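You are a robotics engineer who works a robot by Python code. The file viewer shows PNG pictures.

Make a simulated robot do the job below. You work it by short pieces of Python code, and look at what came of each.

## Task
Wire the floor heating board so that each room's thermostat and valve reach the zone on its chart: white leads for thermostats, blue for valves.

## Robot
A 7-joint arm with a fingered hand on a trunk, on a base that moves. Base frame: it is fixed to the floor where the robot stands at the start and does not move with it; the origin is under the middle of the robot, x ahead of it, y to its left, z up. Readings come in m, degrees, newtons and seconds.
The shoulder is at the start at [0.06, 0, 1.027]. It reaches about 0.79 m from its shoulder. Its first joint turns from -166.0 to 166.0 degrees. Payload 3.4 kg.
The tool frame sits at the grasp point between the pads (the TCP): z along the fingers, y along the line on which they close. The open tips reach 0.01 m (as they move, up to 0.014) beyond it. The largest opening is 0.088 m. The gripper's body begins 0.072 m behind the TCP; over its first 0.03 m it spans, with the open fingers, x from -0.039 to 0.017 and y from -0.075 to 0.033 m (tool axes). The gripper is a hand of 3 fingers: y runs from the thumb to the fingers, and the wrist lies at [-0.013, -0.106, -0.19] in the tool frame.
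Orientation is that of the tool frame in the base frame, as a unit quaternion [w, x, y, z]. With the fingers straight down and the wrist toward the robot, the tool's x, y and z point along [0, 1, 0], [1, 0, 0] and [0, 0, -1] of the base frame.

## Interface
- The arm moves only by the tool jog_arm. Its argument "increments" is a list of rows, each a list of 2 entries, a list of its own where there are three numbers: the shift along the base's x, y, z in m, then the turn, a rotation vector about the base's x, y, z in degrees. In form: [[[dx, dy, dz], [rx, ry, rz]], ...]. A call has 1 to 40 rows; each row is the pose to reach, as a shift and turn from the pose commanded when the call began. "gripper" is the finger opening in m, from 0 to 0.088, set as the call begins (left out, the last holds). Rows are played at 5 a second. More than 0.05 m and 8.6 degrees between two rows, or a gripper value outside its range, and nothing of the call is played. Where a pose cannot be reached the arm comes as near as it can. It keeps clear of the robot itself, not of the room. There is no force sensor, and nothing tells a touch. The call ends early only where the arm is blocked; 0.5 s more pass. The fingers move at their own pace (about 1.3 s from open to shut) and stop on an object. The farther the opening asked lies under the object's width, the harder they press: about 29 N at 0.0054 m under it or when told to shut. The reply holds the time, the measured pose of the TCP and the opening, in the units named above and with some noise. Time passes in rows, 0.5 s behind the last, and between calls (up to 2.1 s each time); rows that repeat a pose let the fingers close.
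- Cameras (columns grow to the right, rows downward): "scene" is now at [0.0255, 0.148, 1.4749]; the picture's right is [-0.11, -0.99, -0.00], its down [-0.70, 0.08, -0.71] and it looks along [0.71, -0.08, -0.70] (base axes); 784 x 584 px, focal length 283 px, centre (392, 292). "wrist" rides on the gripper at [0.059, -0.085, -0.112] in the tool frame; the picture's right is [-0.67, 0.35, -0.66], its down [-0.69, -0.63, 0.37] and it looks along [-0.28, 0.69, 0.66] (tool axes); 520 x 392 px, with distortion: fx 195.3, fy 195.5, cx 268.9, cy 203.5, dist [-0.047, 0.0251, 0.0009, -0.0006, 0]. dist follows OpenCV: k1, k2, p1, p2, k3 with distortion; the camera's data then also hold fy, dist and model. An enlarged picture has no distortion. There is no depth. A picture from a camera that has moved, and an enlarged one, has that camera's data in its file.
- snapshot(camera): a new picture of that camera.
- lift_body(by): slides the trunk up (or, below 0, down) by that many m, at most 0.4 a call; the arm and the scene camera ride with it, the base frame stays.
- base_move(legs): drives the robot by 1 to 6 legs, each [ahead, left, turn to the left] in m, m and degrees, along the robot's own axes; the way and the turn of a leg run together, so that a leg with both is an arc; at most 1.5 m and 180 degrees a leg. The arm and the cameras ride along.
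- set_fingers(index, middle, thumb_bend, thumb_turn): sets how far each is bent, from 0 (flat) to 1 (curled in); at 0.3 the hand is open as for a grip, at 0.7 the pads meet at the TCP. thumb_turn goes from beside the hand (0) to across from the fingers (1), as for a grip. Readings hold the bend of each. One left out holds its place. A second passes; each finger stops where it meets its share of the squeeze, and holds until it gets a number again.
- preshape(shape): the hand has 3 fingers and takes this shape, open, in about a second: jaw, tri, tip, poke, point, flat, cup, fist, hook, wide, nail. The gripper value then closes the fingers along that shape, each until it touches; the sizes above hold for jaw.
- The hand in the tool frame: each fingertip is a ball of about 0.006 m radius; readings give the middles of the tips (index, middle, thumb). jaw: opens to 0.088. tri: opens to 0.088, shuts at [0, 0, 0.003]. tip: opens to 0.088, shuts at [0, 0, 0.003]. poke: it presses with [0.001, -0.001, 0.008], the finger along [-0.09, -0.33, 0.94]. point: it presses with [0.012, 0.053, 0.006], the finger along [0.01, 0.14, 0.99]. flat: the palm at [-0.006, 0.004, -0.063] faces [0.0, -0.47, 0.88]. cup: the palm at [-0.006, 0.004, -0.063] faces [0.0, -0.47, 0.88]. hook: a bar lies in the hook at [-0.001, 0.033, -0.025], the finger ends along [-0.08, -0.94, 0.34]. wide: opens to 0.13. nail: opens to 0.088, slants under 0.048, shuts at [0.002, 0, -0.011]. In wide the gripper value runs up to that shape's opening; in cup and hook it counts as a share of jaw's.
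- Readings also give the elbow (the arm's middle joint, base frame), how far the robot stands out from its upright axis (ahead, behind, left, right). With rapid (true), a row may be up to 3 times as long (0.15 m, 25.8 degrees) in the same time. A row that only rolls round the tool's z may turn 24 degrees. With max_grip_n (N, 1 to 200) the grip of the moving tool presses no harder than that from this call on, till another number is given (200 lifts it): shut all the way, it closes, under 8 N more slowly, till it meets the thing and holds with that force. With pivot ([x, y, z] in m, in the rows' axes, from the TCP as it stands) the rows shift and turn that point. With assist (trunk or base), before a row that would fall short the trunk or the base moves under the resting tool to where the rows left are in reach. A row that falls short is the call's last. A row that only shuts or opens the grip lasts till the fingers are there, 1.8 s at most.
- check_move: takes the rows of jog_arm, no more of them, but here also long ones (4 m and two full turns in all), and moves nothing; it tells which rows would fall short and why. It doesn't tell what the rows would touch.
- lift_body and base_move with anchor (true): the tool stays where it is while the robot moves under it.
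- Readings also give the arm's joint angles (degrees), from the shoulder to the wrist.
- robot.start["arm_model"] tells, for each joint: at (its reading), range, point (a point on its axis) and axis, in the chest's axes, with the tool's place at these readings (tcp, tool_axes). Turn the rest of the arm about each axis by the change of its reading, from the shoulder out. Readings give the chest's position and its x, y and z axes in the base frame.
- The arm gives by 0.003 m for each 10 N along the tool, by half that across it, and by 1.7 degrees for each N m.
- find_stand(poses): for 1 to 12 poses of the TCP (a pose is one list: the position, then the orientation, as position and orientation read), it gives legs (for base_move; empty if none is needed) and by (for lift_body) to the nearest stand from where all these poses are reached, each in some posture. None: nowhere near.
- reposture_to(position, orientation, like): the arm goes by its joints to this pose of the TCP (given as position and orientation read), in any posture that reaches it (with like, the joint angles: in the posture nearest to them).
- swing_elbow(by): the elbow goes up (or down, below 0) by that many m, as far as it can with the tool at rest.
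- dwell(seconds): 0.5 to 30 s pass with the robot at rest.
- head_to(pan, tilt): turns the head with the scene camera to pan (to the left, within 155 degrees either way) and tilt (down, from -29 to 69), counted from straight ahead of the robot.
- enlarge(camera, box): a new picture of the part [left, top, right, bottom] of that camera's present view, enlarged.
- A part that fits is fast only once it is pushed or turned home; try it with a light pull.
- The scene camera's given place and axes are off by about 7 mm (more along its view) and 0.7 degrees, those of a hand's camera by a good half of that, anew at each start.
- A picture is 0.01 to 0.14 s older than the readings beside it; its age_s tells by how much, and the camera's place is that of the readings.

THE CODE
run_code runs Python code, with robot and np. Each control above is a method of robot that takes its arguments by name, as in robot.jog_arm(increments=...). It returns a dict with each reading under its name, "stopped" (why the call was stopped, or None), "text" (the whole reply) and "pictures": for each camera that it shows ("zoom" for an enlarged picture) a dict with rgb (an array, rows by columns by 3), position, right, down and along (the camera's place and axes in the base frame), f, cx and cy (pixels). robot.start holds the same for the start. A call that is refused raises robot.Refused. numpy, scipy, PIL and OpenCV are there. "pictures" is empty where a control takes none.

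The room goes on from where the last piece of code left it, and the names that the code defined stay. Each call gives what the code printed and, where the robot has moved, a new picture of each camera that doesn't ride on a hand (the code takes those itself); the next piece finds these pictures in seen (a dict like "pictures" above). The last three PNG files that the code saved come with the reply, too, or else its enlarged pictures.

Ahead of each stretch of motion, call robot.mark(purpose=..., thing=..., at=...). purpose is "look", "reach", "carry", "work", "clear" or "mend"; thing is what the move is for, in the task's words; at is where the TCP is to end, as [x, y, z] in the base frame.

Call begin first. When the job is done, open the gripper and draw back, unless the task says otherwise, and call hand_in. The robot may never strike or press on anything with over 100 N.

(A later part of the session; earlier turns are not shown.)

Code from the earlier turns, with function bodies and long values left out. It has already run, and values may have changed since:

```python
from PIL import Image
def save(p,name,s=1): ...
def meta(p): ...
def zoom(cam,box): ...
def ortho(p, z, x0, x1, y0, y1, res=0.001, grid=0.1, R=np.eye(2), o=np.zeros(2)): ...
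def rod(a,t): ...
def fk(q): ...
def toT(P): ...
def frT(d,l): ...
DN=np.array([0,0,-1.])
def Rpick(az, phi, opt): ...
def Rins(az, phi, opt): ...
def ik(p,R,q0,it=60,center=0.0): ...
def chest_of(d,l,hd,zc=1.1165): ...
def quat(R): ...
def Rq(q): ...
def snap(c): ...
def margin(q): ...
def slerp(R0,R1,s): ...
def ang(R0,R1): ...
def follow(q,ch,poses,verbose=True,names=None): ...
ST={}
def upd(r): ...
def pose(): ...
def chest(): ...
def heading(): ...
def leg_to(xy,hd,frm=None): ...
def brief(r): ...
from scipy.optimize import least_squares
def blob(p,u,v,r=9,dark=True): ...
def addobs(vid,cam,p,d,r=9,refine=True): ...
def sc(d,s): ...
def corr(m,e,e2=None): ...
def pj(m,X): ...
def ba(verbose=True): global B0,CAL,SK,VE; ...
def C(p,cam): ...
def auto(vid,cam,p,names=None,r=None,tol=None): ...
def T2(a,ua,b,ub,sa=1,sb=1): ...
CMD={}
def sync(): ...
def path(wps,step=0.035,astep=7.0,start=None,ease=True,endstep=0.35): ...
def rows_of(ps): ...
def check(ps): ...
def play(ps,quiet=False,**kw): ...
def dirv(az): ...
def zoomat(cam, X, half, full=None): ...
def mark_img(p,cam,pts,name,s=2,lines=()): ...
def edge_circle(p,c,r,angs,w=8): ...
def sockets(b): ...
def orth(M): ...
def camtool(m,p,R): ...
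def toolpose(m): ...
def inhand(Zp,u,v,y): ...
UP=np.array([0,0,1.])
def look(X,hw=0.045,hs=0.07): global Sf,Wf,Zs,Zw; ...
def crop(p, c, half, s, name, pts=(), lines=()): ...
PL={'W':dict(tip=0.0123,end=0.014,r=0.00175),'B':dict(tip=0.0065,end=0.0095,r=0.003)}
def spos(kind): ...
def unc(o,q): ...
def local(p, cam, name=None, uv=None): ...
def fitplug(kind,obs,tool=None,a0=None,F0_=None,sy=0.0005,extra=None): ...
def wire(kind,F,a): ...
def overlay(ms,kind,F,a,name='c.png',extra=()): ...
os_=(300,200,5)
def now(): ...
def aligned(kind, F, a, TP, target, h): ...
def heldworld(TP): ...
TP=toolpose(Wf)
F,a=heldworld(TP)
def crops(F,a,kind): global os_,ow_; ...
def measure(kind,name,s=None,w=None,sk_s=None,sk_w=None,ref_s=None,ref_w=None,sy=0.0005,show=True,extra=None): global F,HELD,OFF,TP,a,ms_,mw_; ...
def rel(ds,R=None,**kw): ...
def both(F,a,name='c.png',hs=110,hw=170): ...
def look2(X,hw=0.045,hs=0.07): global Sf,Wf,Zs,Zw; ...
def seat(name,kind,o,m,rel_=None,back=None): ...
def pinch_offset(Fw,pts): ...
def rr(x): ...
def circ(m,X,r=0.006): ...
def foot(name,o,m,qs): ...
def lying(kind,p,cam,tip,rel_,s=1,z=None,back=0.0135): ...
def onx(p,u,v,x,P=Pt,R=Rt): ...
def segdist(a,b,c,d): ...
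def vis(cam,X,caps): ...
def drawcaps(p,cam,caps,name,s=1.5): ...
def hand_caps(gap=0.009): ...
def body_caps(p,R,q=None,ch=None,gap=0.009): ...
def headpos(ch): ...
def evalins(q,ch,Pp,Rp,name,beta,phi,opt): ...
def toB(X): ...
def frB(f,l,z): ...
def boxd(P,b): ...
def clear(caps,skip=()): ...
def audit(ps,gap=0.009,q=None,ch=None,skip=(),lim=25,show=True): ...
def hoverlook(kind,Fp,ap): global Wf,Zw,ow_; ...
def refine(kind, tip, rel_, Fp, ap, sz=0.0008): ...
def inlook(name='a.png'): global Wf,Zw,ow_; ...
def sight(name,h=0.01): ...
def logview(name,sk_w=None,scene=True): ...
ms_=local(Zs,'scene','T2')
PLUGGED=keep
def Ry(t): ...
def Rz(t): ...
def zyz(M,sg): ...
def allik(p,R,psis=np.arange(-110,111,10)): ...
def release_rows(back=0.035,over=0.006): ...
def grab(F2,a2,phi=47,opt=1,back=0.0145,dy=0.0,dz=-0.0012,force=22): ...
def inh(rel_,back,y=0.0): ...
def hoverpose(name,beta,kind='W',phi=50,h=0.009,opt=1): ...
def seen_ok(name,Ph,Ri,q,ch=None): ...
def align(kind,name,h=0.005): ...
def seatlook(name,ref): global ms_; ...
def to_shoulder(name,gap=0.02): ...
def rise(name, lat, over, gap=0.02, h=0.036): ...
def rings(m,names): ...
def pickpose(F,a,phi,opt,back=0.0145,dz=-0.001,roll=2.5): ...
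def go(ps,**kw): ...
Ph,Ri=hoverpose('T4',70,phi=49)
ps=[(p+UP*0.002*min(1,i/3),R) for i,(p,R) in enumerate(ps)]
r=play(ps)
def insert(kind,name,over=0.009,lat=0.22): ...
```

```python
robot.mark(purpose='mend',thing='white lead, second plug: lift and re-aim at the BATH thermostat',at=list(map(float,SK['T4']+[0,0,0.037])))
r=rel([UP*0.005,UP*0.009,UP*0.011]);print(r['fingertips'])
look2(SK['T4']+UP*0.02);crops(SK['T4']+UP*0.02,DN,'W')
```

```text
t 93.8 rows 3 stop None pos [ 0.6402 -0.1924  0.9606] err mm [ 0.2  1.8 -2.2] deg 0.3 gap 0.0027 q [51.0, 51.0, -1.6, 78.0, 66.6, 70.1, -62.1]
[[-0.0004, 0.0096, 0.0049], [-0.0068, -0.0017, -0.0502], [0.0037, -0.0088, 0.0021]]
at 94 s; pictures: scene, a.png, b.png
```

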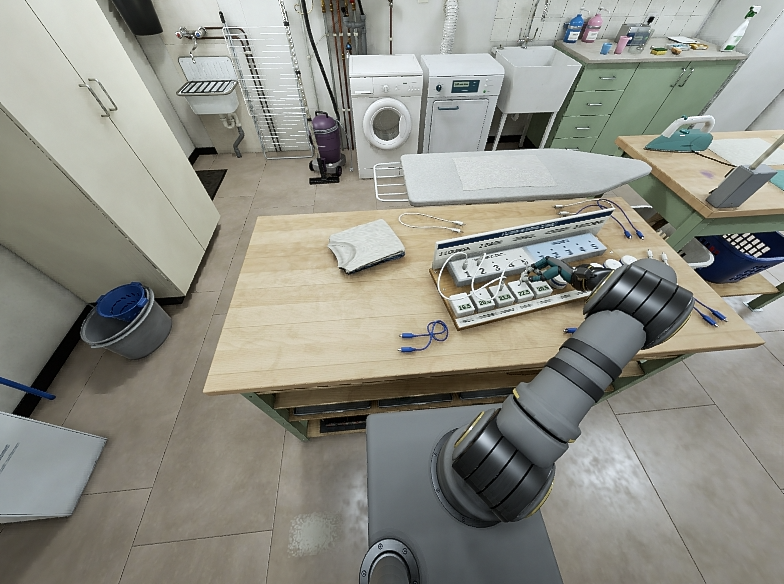

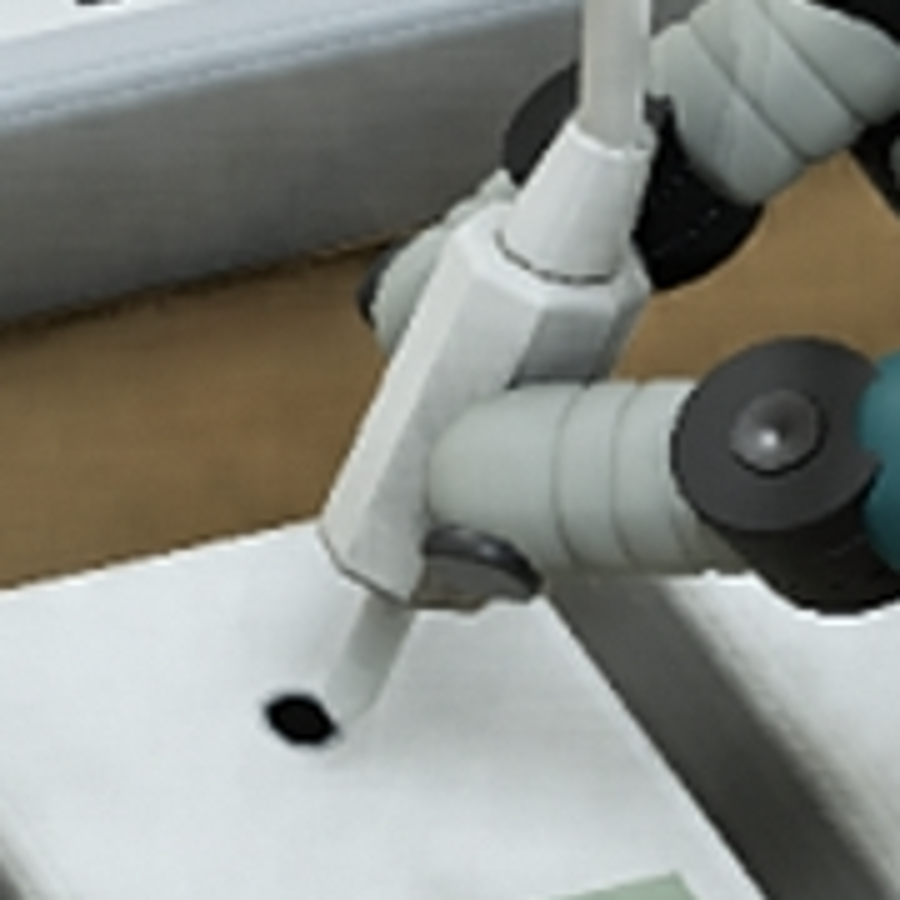

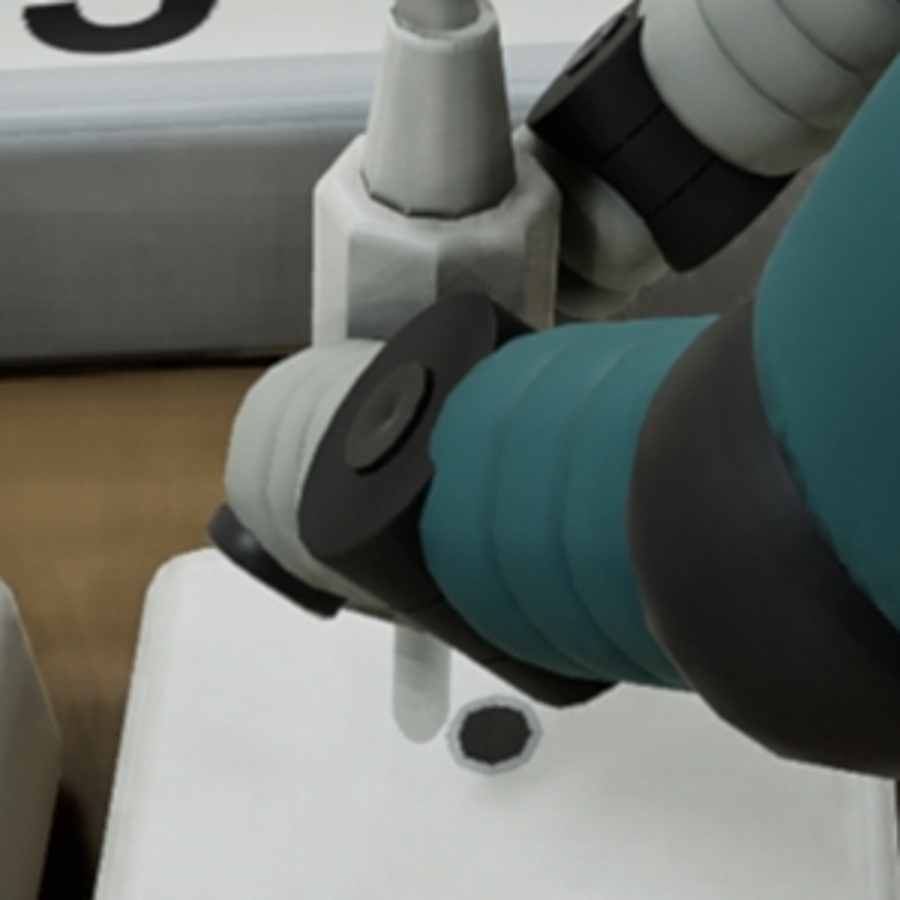

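```python
_fp=fitplug
def fitplug(kind,obs,tool=None,a0=None,F0_=None,sy=0.0005,extra=None):
    S=spos(kind);p,R=tool;ft=np.array(ST['fingertips']);pc=(ft[0]+ft[2])/2;pw=p+R@pc
    if F0_ is None: F0_=pw+0.015*a0
    e1=np.cross(a0,[0.3,0.5,0.1]);e1/=np.linalg.norm(e1);e2=np.cross(a0,e1)
    def un(x):
        a=a0+x[3]*e1+x[4]*e2;return x[:3],a/np.linalg.norm(a)
    def res(x):
        F,a=un(x);out=[]
        for m,n,uv,sg in obs:
            if n=='axis':
                A,B=pj(m,F),pj(m,F-0.03*a);t=(B-A)/np.linalg.norm(B-A);d=np.array(uv)-A;dep=(F-m['position'])@m['along']
                out.append((t[0]*d[1]-t[1]*d[0])*dep/m['f']/sg)
            else:
                X=F+S[n]*a;dep=(X-m['position'])@m['along'];out+=list((pj(m,X)-uv)*dep/m['f']/sg)
        Q=F+a*((pw-F)@a);dd=R.T@(Q-pw);out+=[(dd[1]-0.0005)/sy,np.hypot(dd[0],dd[2])/0.004,(a@R[:,1])/0.15]
        return np.array(out)
    s=least_squares(res,np.r_[F0_,0,0],x_scale=[1e-3]*3+[.03]*2);F,a=un(s.x)
    cov=np.linalg.inv(s.jac.T@s.jac);print('res',np.round(s.fun,1),'sd mm',np.round(np.sqrt(np.diag(cov))[:3]*1000,2))
    at=R.T@a;print('axis in tool',at,'phi %.1f'%np.degrees(np.arccos(at[2])),'pinch behind face %.4f'%((F-pw)@a),'outward %.4f'%(np.cross(at,R.T@(F-pw))[1]))
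    return F,a
measure('W','T4',s=dict(tip=(350,697),rel=(611,128),back=(563,235)),w=dict(tip=(420,716),rel=(445,17),back=(437,170)),sk_w=(494,734),sy=0.0012);logview('T4',(494,734))
```

```text
scene socket shift mm [0.0868 0.0881]
wrist socket shift mm [-0.6764 -1.2257]
res [-0.1  0.4  1.  -0.3 -1.   3.1  0.2 -0.6 -0.2 -2.3  0.4  0.7  0.5  0.3 -1.6] sd mm [0.18 0.11 0.19]
axis in tool [-0.6945 -0.2337  0.6804] phi 47.1 pinch behind face 0.0141 outward 0.0010
pin end - socket mm [-6.3806  0.5886  7.9429] axis [-0.234   0.0333 -0.9717]
at 94 s; pictures: c.png
```

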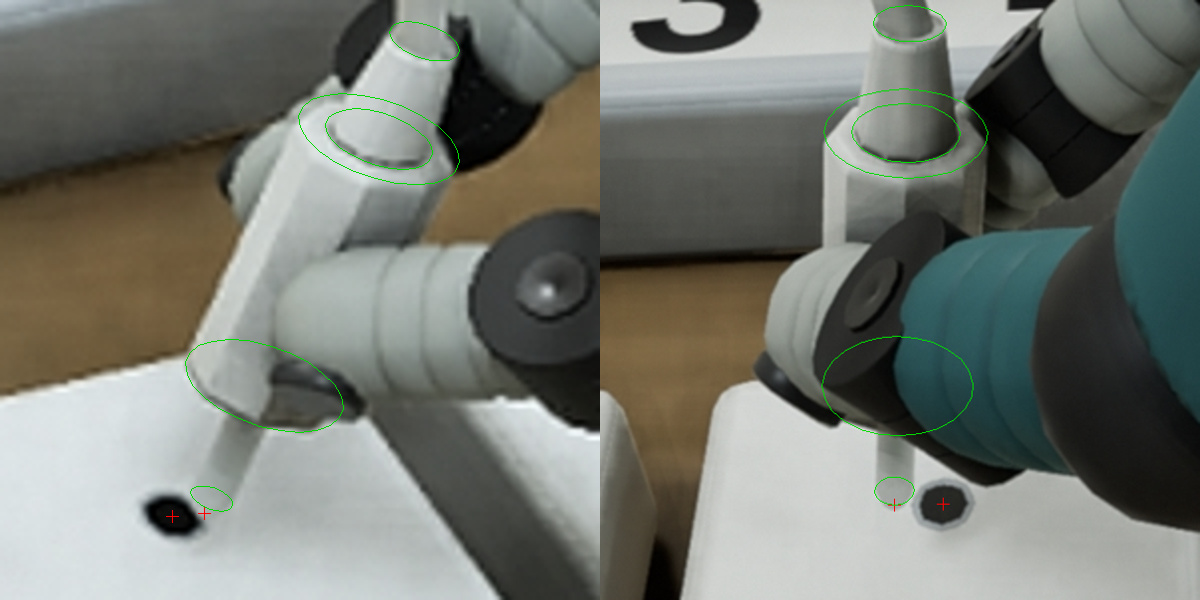

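```python
Pa,Ra=aligned('W',F,a,TP,SK['T4'],-0.014);audit(path([(Pa,Ra)]),skip=('T4',))
align('W','T4',0.005);print(ST['fingertips'])
```

```text
rows 4 end q [ 59.  53.   7.  85.  73.  66. -83.] err 0.0000 margin 46 max dq 7 min|q6| 66 {'therm': (5.2, 'tip', 3)}
t 95.8 rows 5 stop None pos [ 0.6398 -0.1939  0.9577] err mm [ 0.3 -0.1 -2.9] deg 0.2 gap 0.002 q [55.7, 49.5, 3.0, 85.4, 74.6, 67.5, -81.1]
[[0.0012, 0.0086, 0.0038], [-0.0072, -0.0019, -0.0484], [-0.0005, -0.0104, 0.0031]]
at 96 s; pictures: scene, a.png, b.png
```

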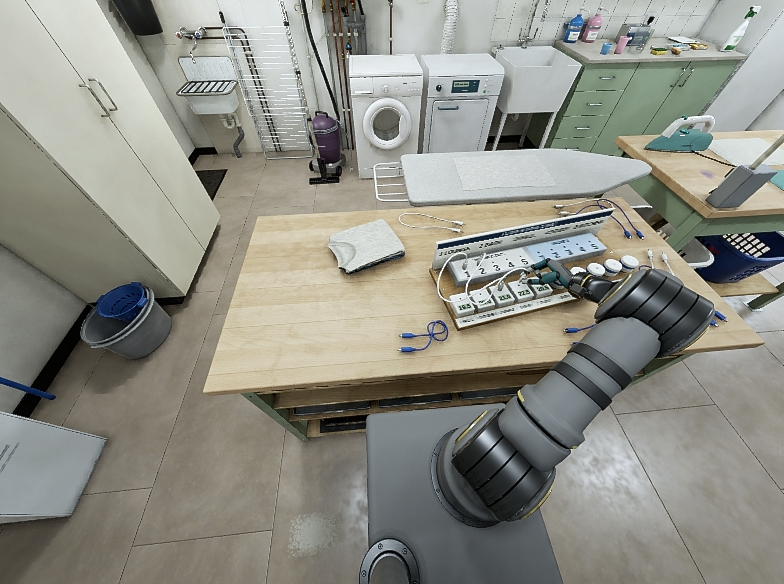

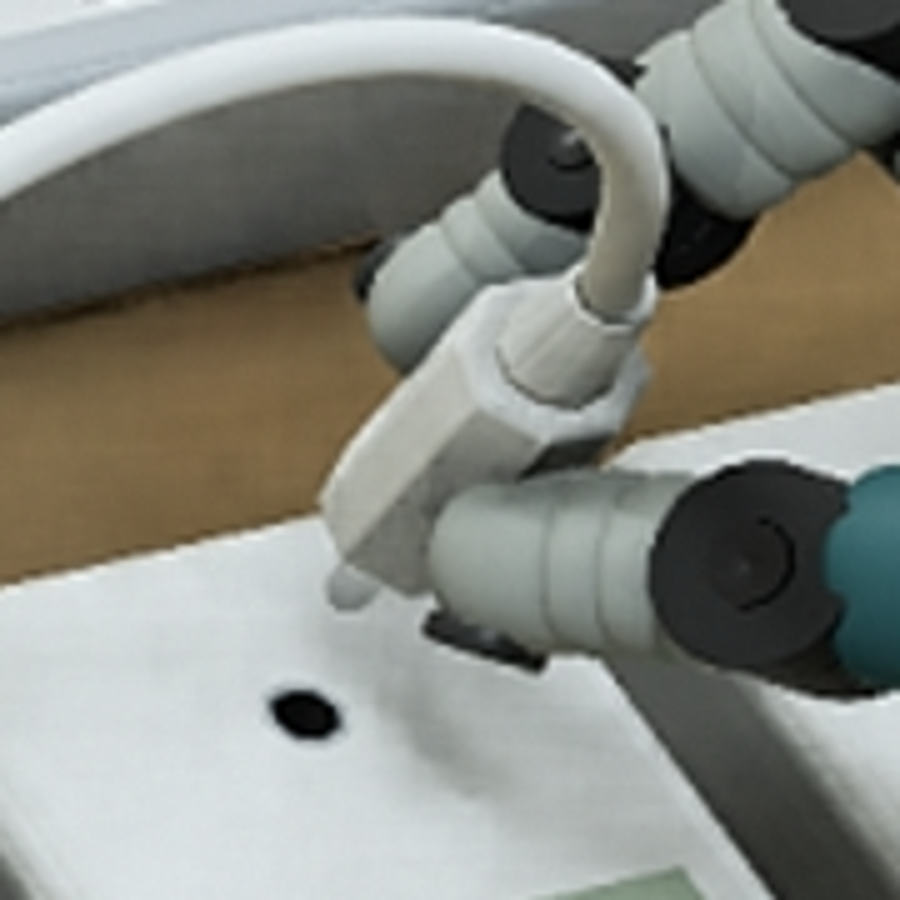

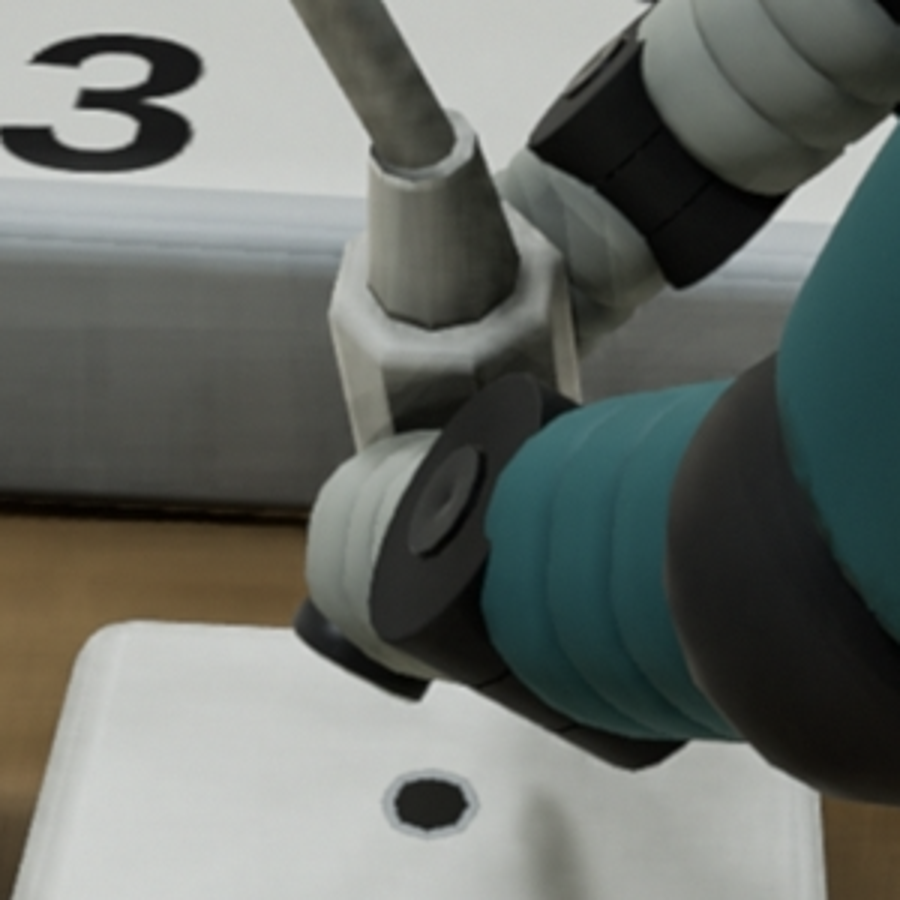

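```python
ims=[]
def wshot():
    Wf=snap('wrist');p,R=toolpose(Wf);Z=zoomat('wrist',p+R@np.array([-0.003,0,0.006]),0.035,Wf);return Image.fromarray(Z['rgb'])
ims.append(wshot())
r=rel([(0,0,0)],gripper=0.0,max_grip_n=15);print(r['fingertips']);ims.append(wshot())
for i in range(2):
    r=upd(robot.dwell(seconds=0.5));print(r['time_s'],r['finger_gap'],r['fingertips']);ims.append(wshot())
o=Image.new('RGB',(1040,784));[o.paste(im,(520*(i%2),392*(i//2))) for i,im in enumerate(ims)];o.save('c.png')
look2(SK['T4']+UP*0.02);crops(SK['T4']+UP*0.02,DN,'W')
```

```text
t 96.8 rows 1 stop None pos [ 0.6398 -0.1939  0.9576] err mm [ 0.3 -0.1 -3. ] deg 0.3 gap 0.0029 q [55.7, 49.6, 3.0, 85.4, 74.5, 67.6, -81.1]
[[-0.0006, 0.0088, 0.0041], [-0.0072, -0.0019, -0.0484], [-0.0005, -0.0112, 0.0043]]
97.5 0.0034 [[-0.0005, 0.0108, 0.0041], [-0.0072, -0.0019, -0.0484], [-0.0005, -0.0112, 0.0043]]
98.0 0.0034 [[-0.0005, 0.0108, 0.0041], [-0.0072, -0.0019, -0.0484], [-0.0005, -0.0112, 0.0043]]
at 98 s; pictures: scene, c.png, a.png, b.png
```

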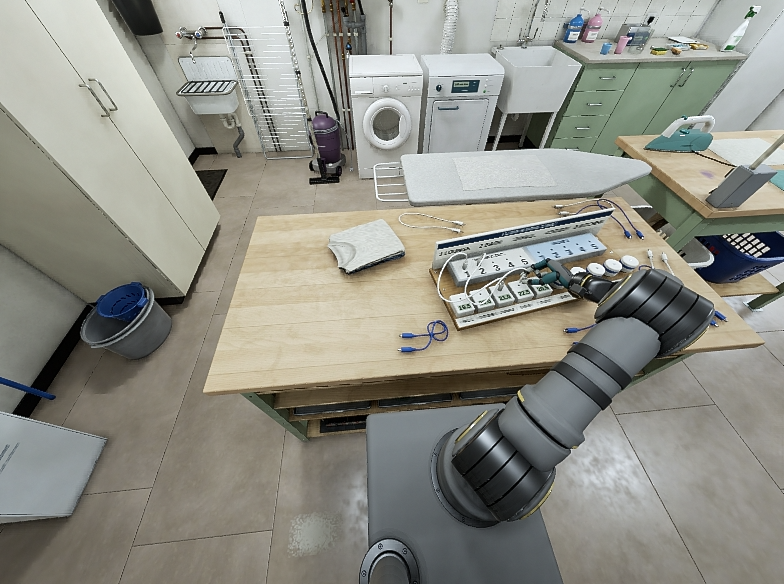

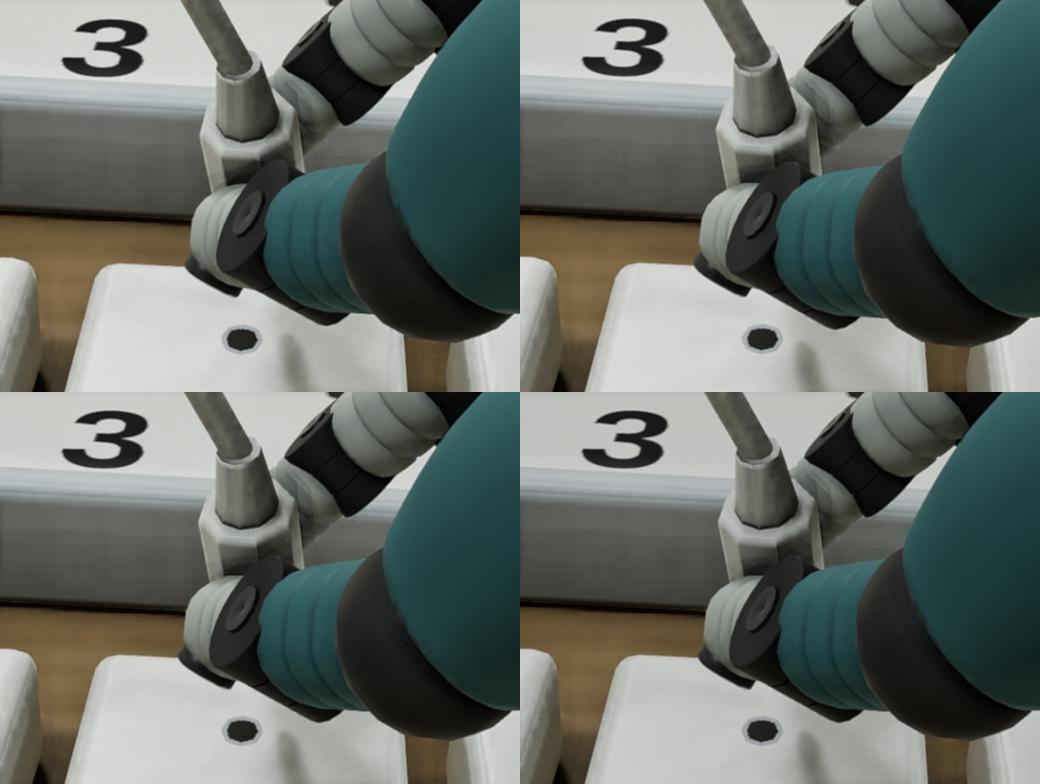

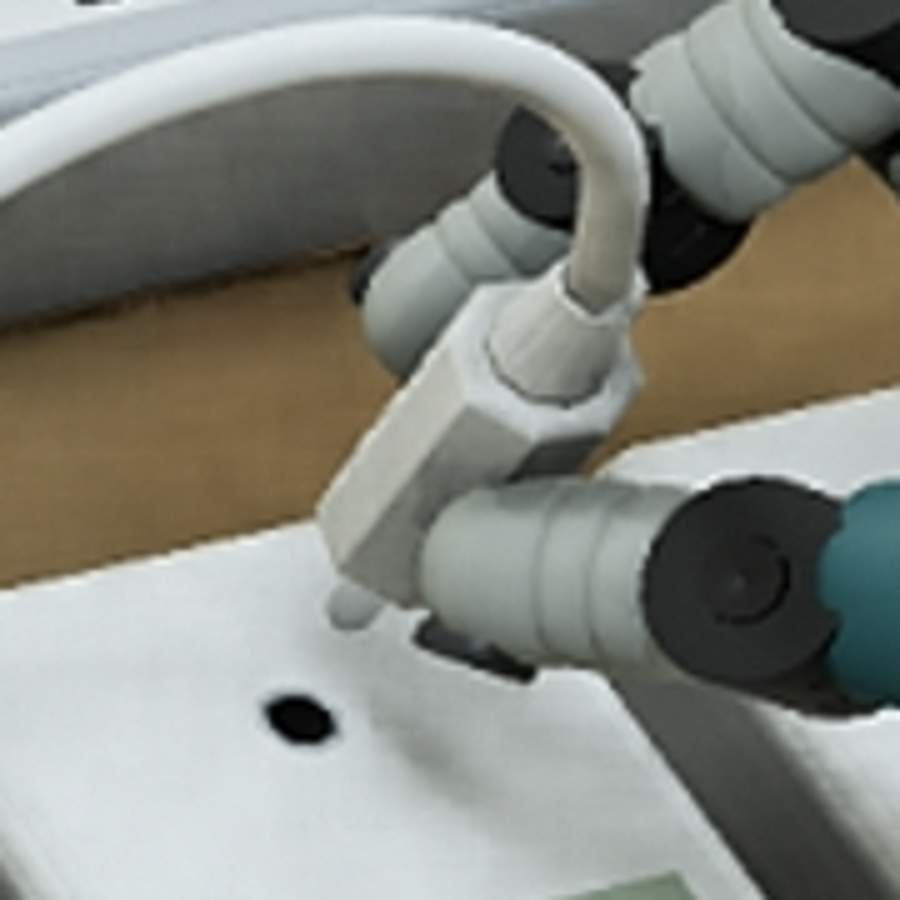

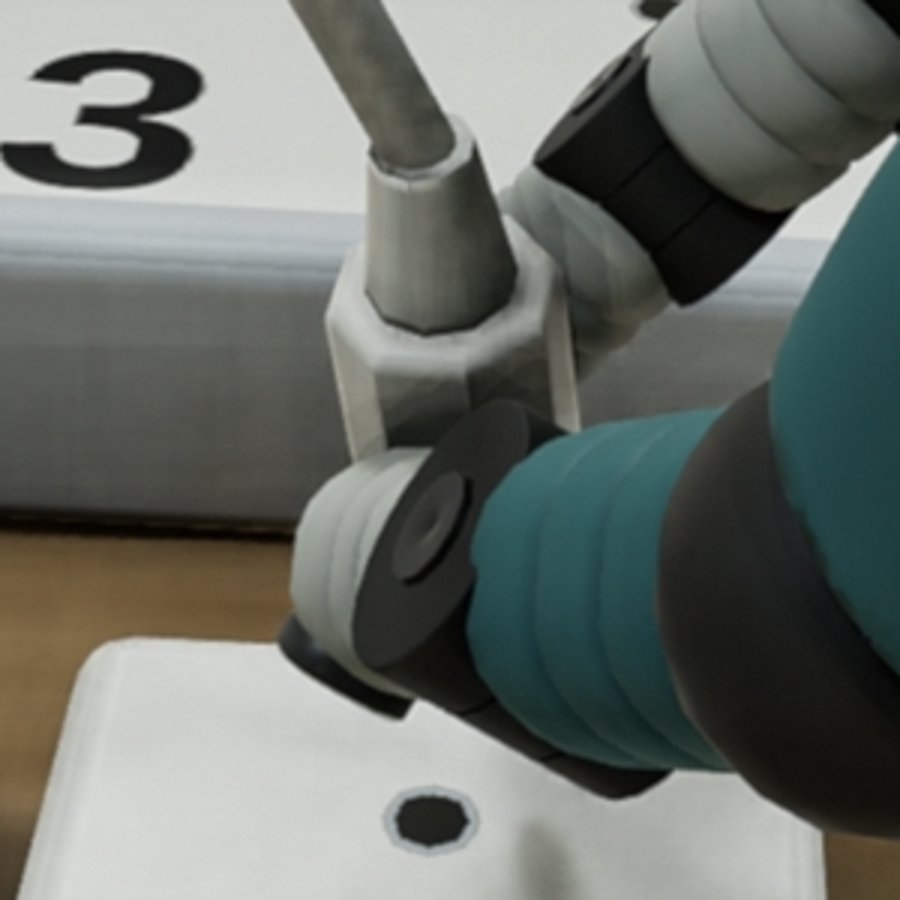

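```python
measure('W','T4',s=dict(tip=(354,606),rel=(604,288),back=(551,355)),w=dict(rel=(422,152),back=(441,284)),sk_w=(431,821),sy=0.0012,show=False);logview('T4',(431,821))
align('W','T4',0.005);print(ST['fingertips'])
```

```text
scene socket shift mm [0.0621 0.1212]
wrist socket shift mm [-0.5208 -0.3027]
res [-0.1 -0.   0.1  0.1 -0.2  0.5 -0.6 -0.6  0.8  0.2  0.   0.   0.1] sd mm [0.26 0.15 0.22]
axis in tool [-0.7537  0.0132  0.6571] phi 48.9 pinch behind face 0.0136 outward -0.0002
pin end - socket mm [ 7.1011 -2.4439  3.478 ] axis [ 0.2448 -0.0272 -0.9692]
t 99.4 rows 5 stop None pos [ 0.6398 -0.1906  0.9607] err mm [-0.2  1.6 -2.3] deg 0.6 gap 0.0034 q [50.8, 50.6, -1.4, 78.4, 65.9, 69.6, -61.7]
[[-0.0005, 0.0108, 0.0041], [-0.0072, -0.0019, -0.0484], [-0.0005, -0.0112, 0.0043]]
at 100 s; pictures: scene, a.png, b.png
```

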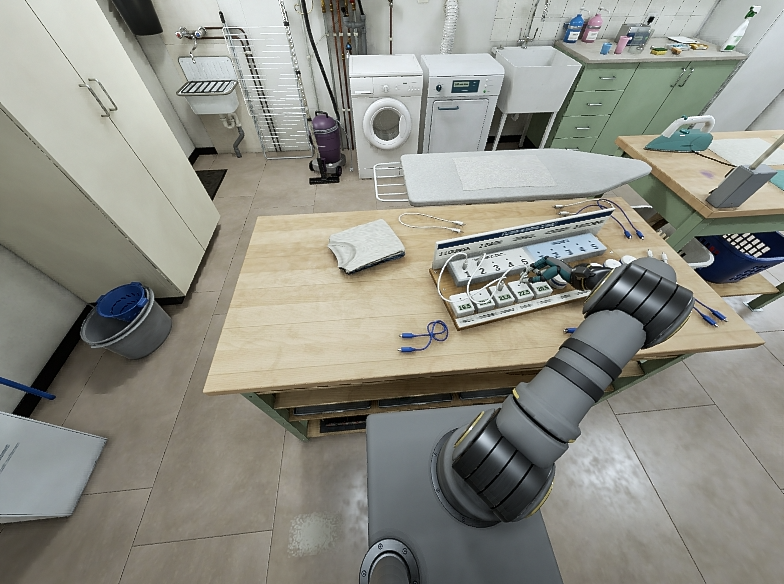

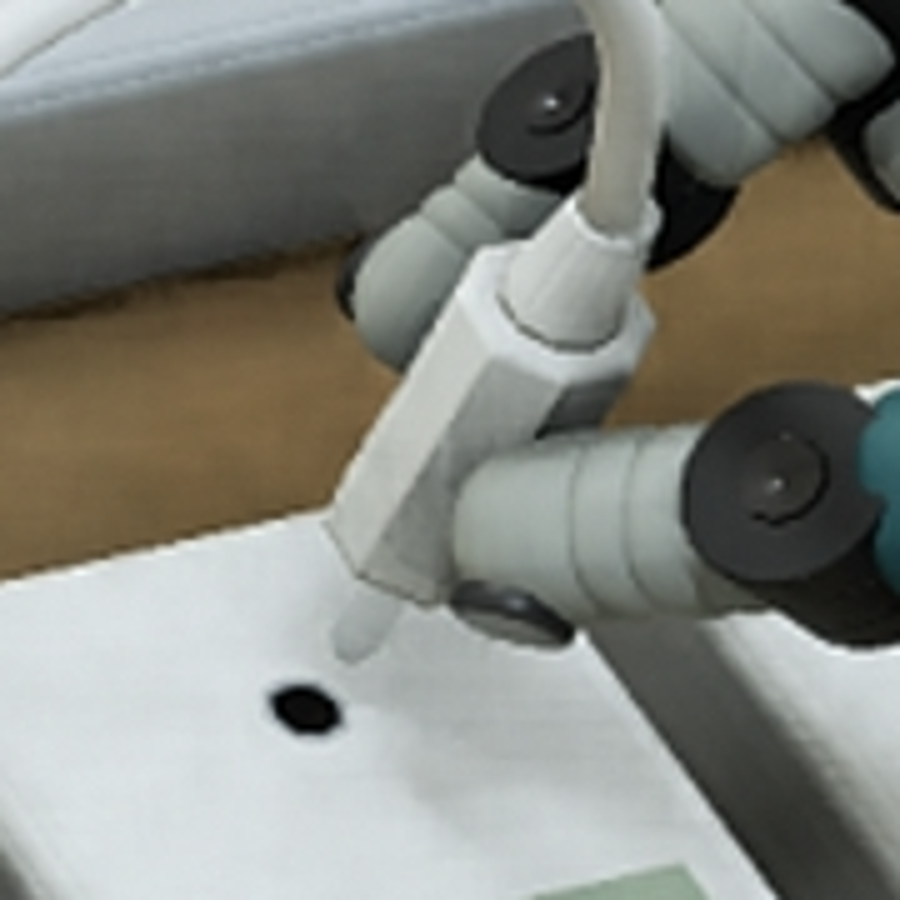

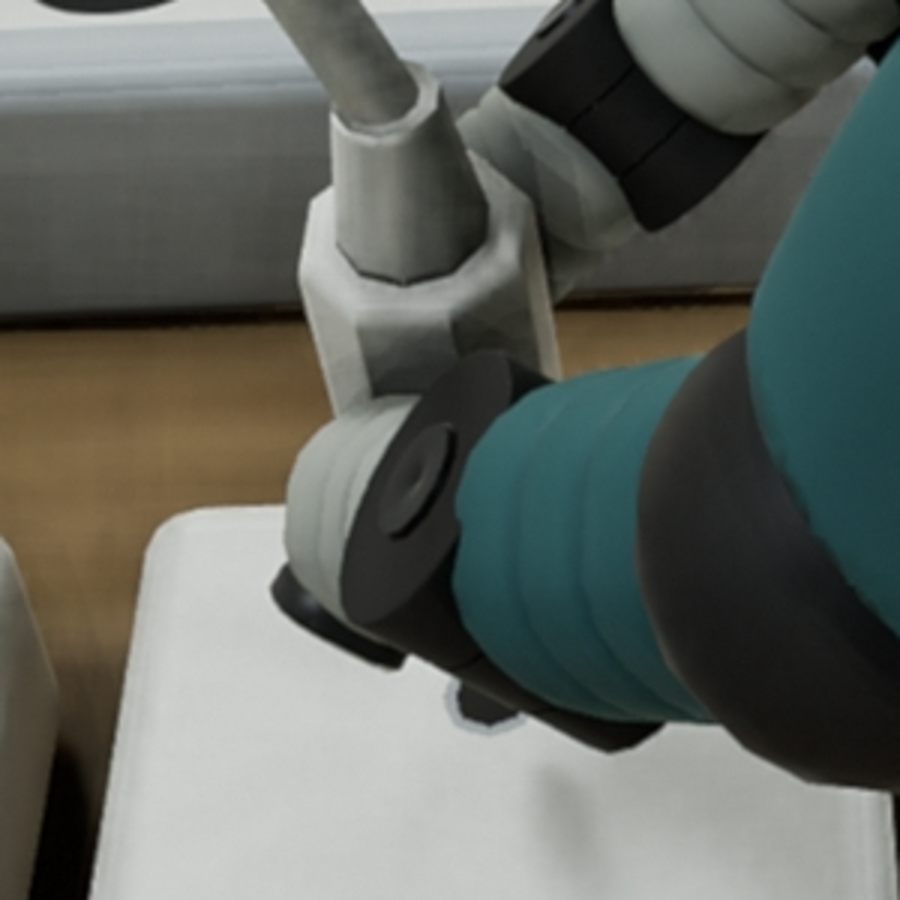

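```python
def insert(kind,name,over=0.009,lat=0.22,push=True):
    E=F+PL[kind]['end']*a-SK[name];h=E[2];L=PL[kind]['end'];d=-E*[1,1,0]
    zh=CMD['R'][:,2]*[1,1,0];zh/=np.linalg.norm(zh)
    dep=0.006 if kind=='W' else 0.005
    ds=[d*0.8-UP*min(0.001,h*0.2),d-UP*max(h-0.003,0.0015),d-UP*(h-0.0005),d-UP*(h+0.003),d-UP*(h+dep)]
    pb=np.array(ST['position']);r=rel(ds);mv=np.array(r['position'])-pb;print('entered: moved',mv*1000,'asked',ds[-1]*1000)
    if mv[2]-ds[-1][2]>0.0028: print('RESISTED');return False
    if not push: return True
    ds=([-UP*(L-dep)*0.5] if kind=='W' else [-UP*0.002])+[-UP*(L-dep)]+[-UP*(L-dep+over*k)+zh*lat*over*k for k in (0.4,0.75,1.0,1.0)]
    pb=np.array(ST['position']);r=rel(ds,gripper=0.0,max_grip_n=200);print('pushed: moved',(np.array(r['position'])-pb)*1000,'asked',ds[-1]*1000,r['fingertips']);return True
measure('W','T4',s=dict(tip=(356,637),rel=(615,215),back=(566,305)),w=dict(rel=(385,101),back=(412,235)),sk_w=(491,697),sy=0.0012,show=False)
E=F+0.014*a-SK['T4'];assert np.hypot(E[0],E[1])<0.003 and -a[2]>0.998
robot.mark(purpose='work',thing='white lead, second plug into the BATH thermostat',at=list(map(float,SK['T4']+[0,0,0.016])))
insert('W','T4');seatlook('T4','ZT4')
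```

```text
scene socket shift mm [0.0773 0.069 ]
wrist socket not found
res [ 0.1 -0.2  0.7 -5.  -0.9 -3.8 -0.5  3.  -0.4  2.8 -1.3  0.3  0.3] sd mm [0.28 0.15 0.24]
axis in tool [-0.7561  0.0384  0.6534] phi 49.2 pinch behind face 0.0142 outward -0.0011
pin end - socket mm [ 0.2815 -0.6644  6.334 ] axis [ 0.0348 -0.0059 -0.9994]
t 101.8 rows 5 stop None pos [ 0.6397 -0.19    0.9493] err mm [ 0.   1.5 -1.3] deg 0.6 gap 0.0036 q [51.0, 51.9, -1.1, 78.2, 66.2, 69.0, -62.8]
entered: moved [ -0.1   0.6 -11.4] asked [ -0.2815   0.6644 -12.334 ]
t 103.1 rows 6 stop None pos [ 0.6399 -0.1905  0.9376] err mm [ 0.4 -0.9  4. ] deg 0.8 gap 0.0021 q [51.2, 53.7, -0.7, 77.7, 66.7, 68.3, -64.2]
pushed: moved [  0.2  -0.5 -11.7] asked [ -0.2342   1.9661 -17.    ] [[0.001, 0.009, 0.004], [-0.0072, -0.0019, -0.0484], [-0.0003, -0.0087, 0.0016]]
scene socket shift mm [0.0442 0.2291]
at 103 s; pictures: scene, b.png, a.png
```

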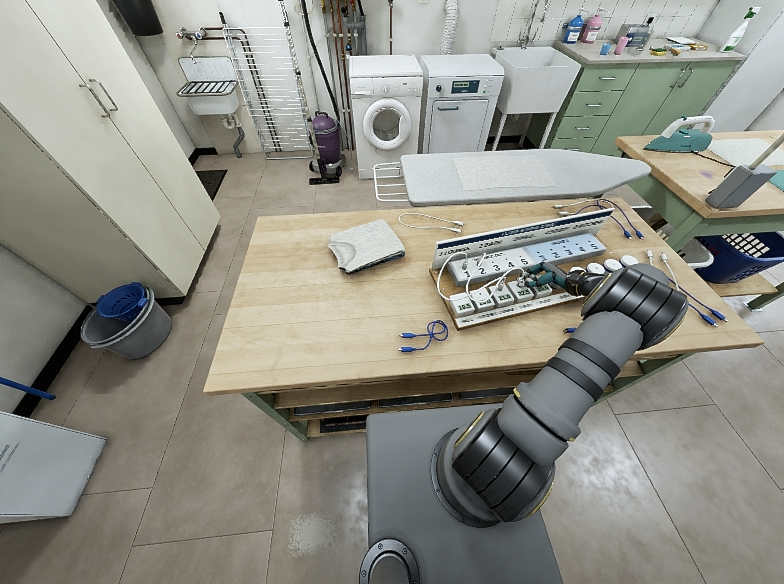

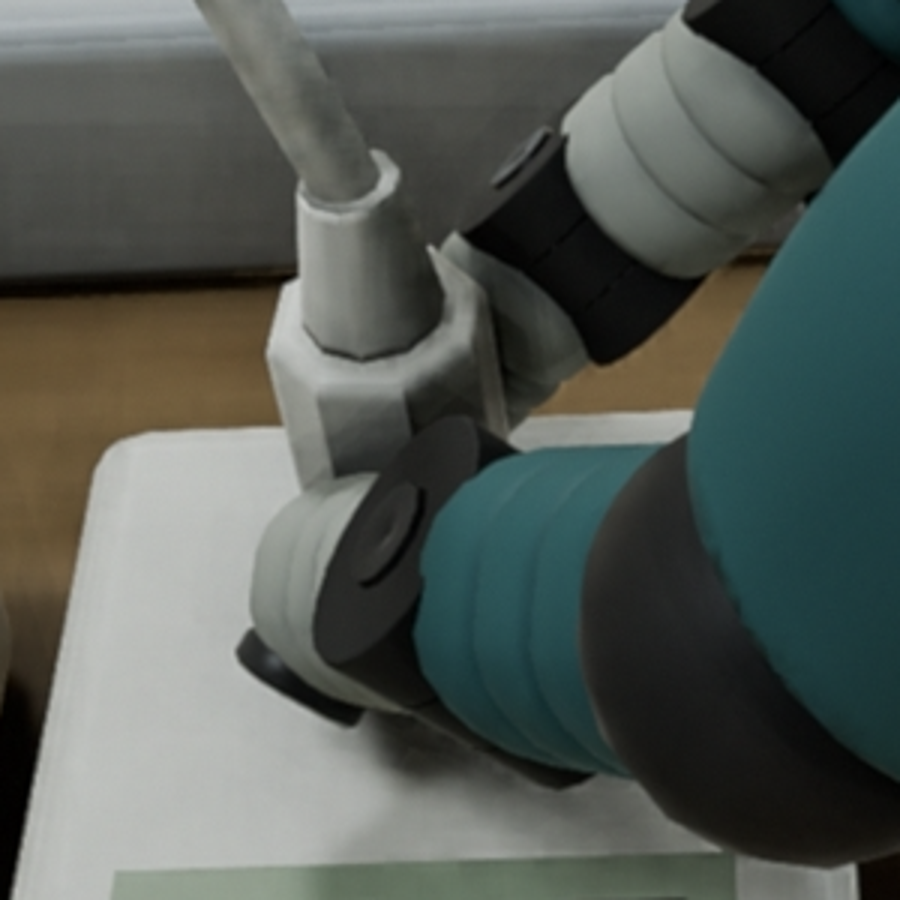

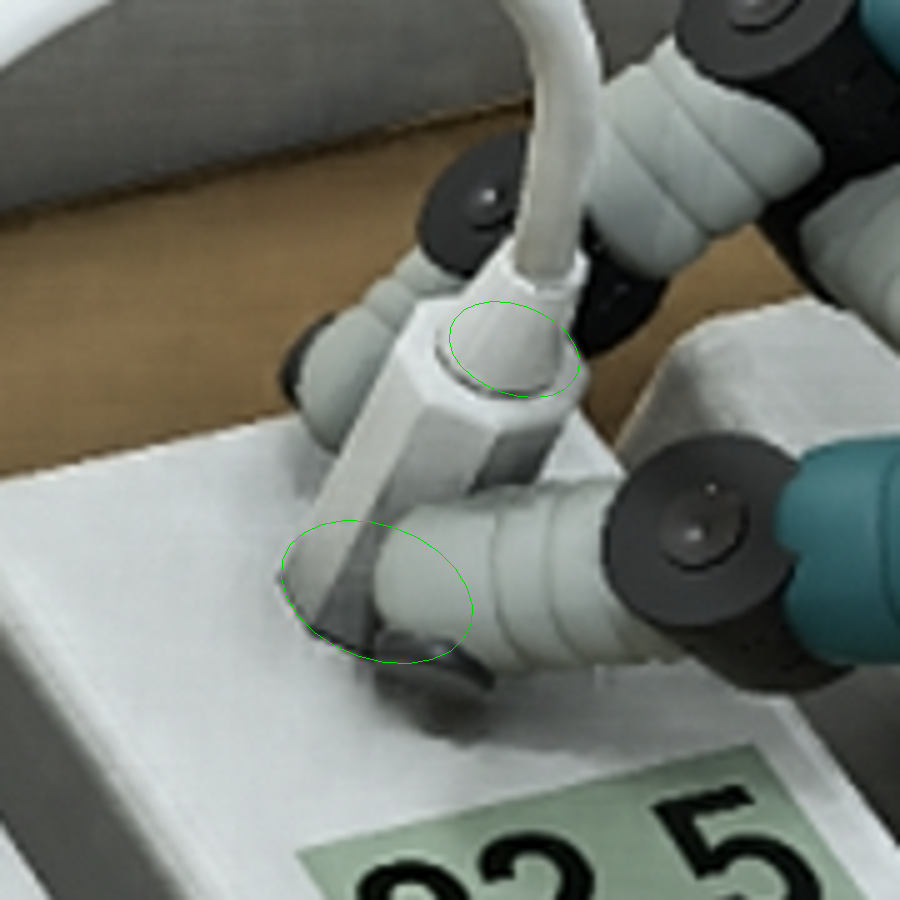

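```python
PLUGGED['T4']='W';foot('T4',os_,ms_,[(279,578),(312,635)])
_local=local
def local(p,cam,name=None,uv=None):
    m=C(p,cam)
    if name:
        u,v=pj(m,SK[name]);dep=(SK[name]-m['position'])@m['along'];rad=(0.0022 if 'T' in name else 0.0035)*m['f']/dep
        b=np.array(uv) if uv is not None else blob(p,u,v,int(max(5,2.2*rad)))
        if b is not None and np.hypot(b[0]-u,b[1]-v)*dep/m['f']<(0.0045 if uv is not None else 0.0012):
            m['position']=m['position']-m['right']*(b[0]-u)*dep/m['f']-m['down']*(b[1]-v)*dep/m['f'];print(cam,'socket shift mm',(b-[u,v])*dep/m['f']*1000)
        else: print(cam,'SOCKET NOT FOUND')
    return m
ZL=zoom('scene',[425,235,555,332]);save(ZL,'a.png',1.5)
ZLw=zoom('wrist',[0,130,300,356]);save(ZLw,'b.png',2)
ZM=zoom('scene',[390,185,490,260]);save(ZM,'c.png',1.5)
```

```text
T4 foot mm -0.30 [ 0.1  0.3 -0.1 -0.3]
at 103 s; pictures: a.png, b.png, c.png
```

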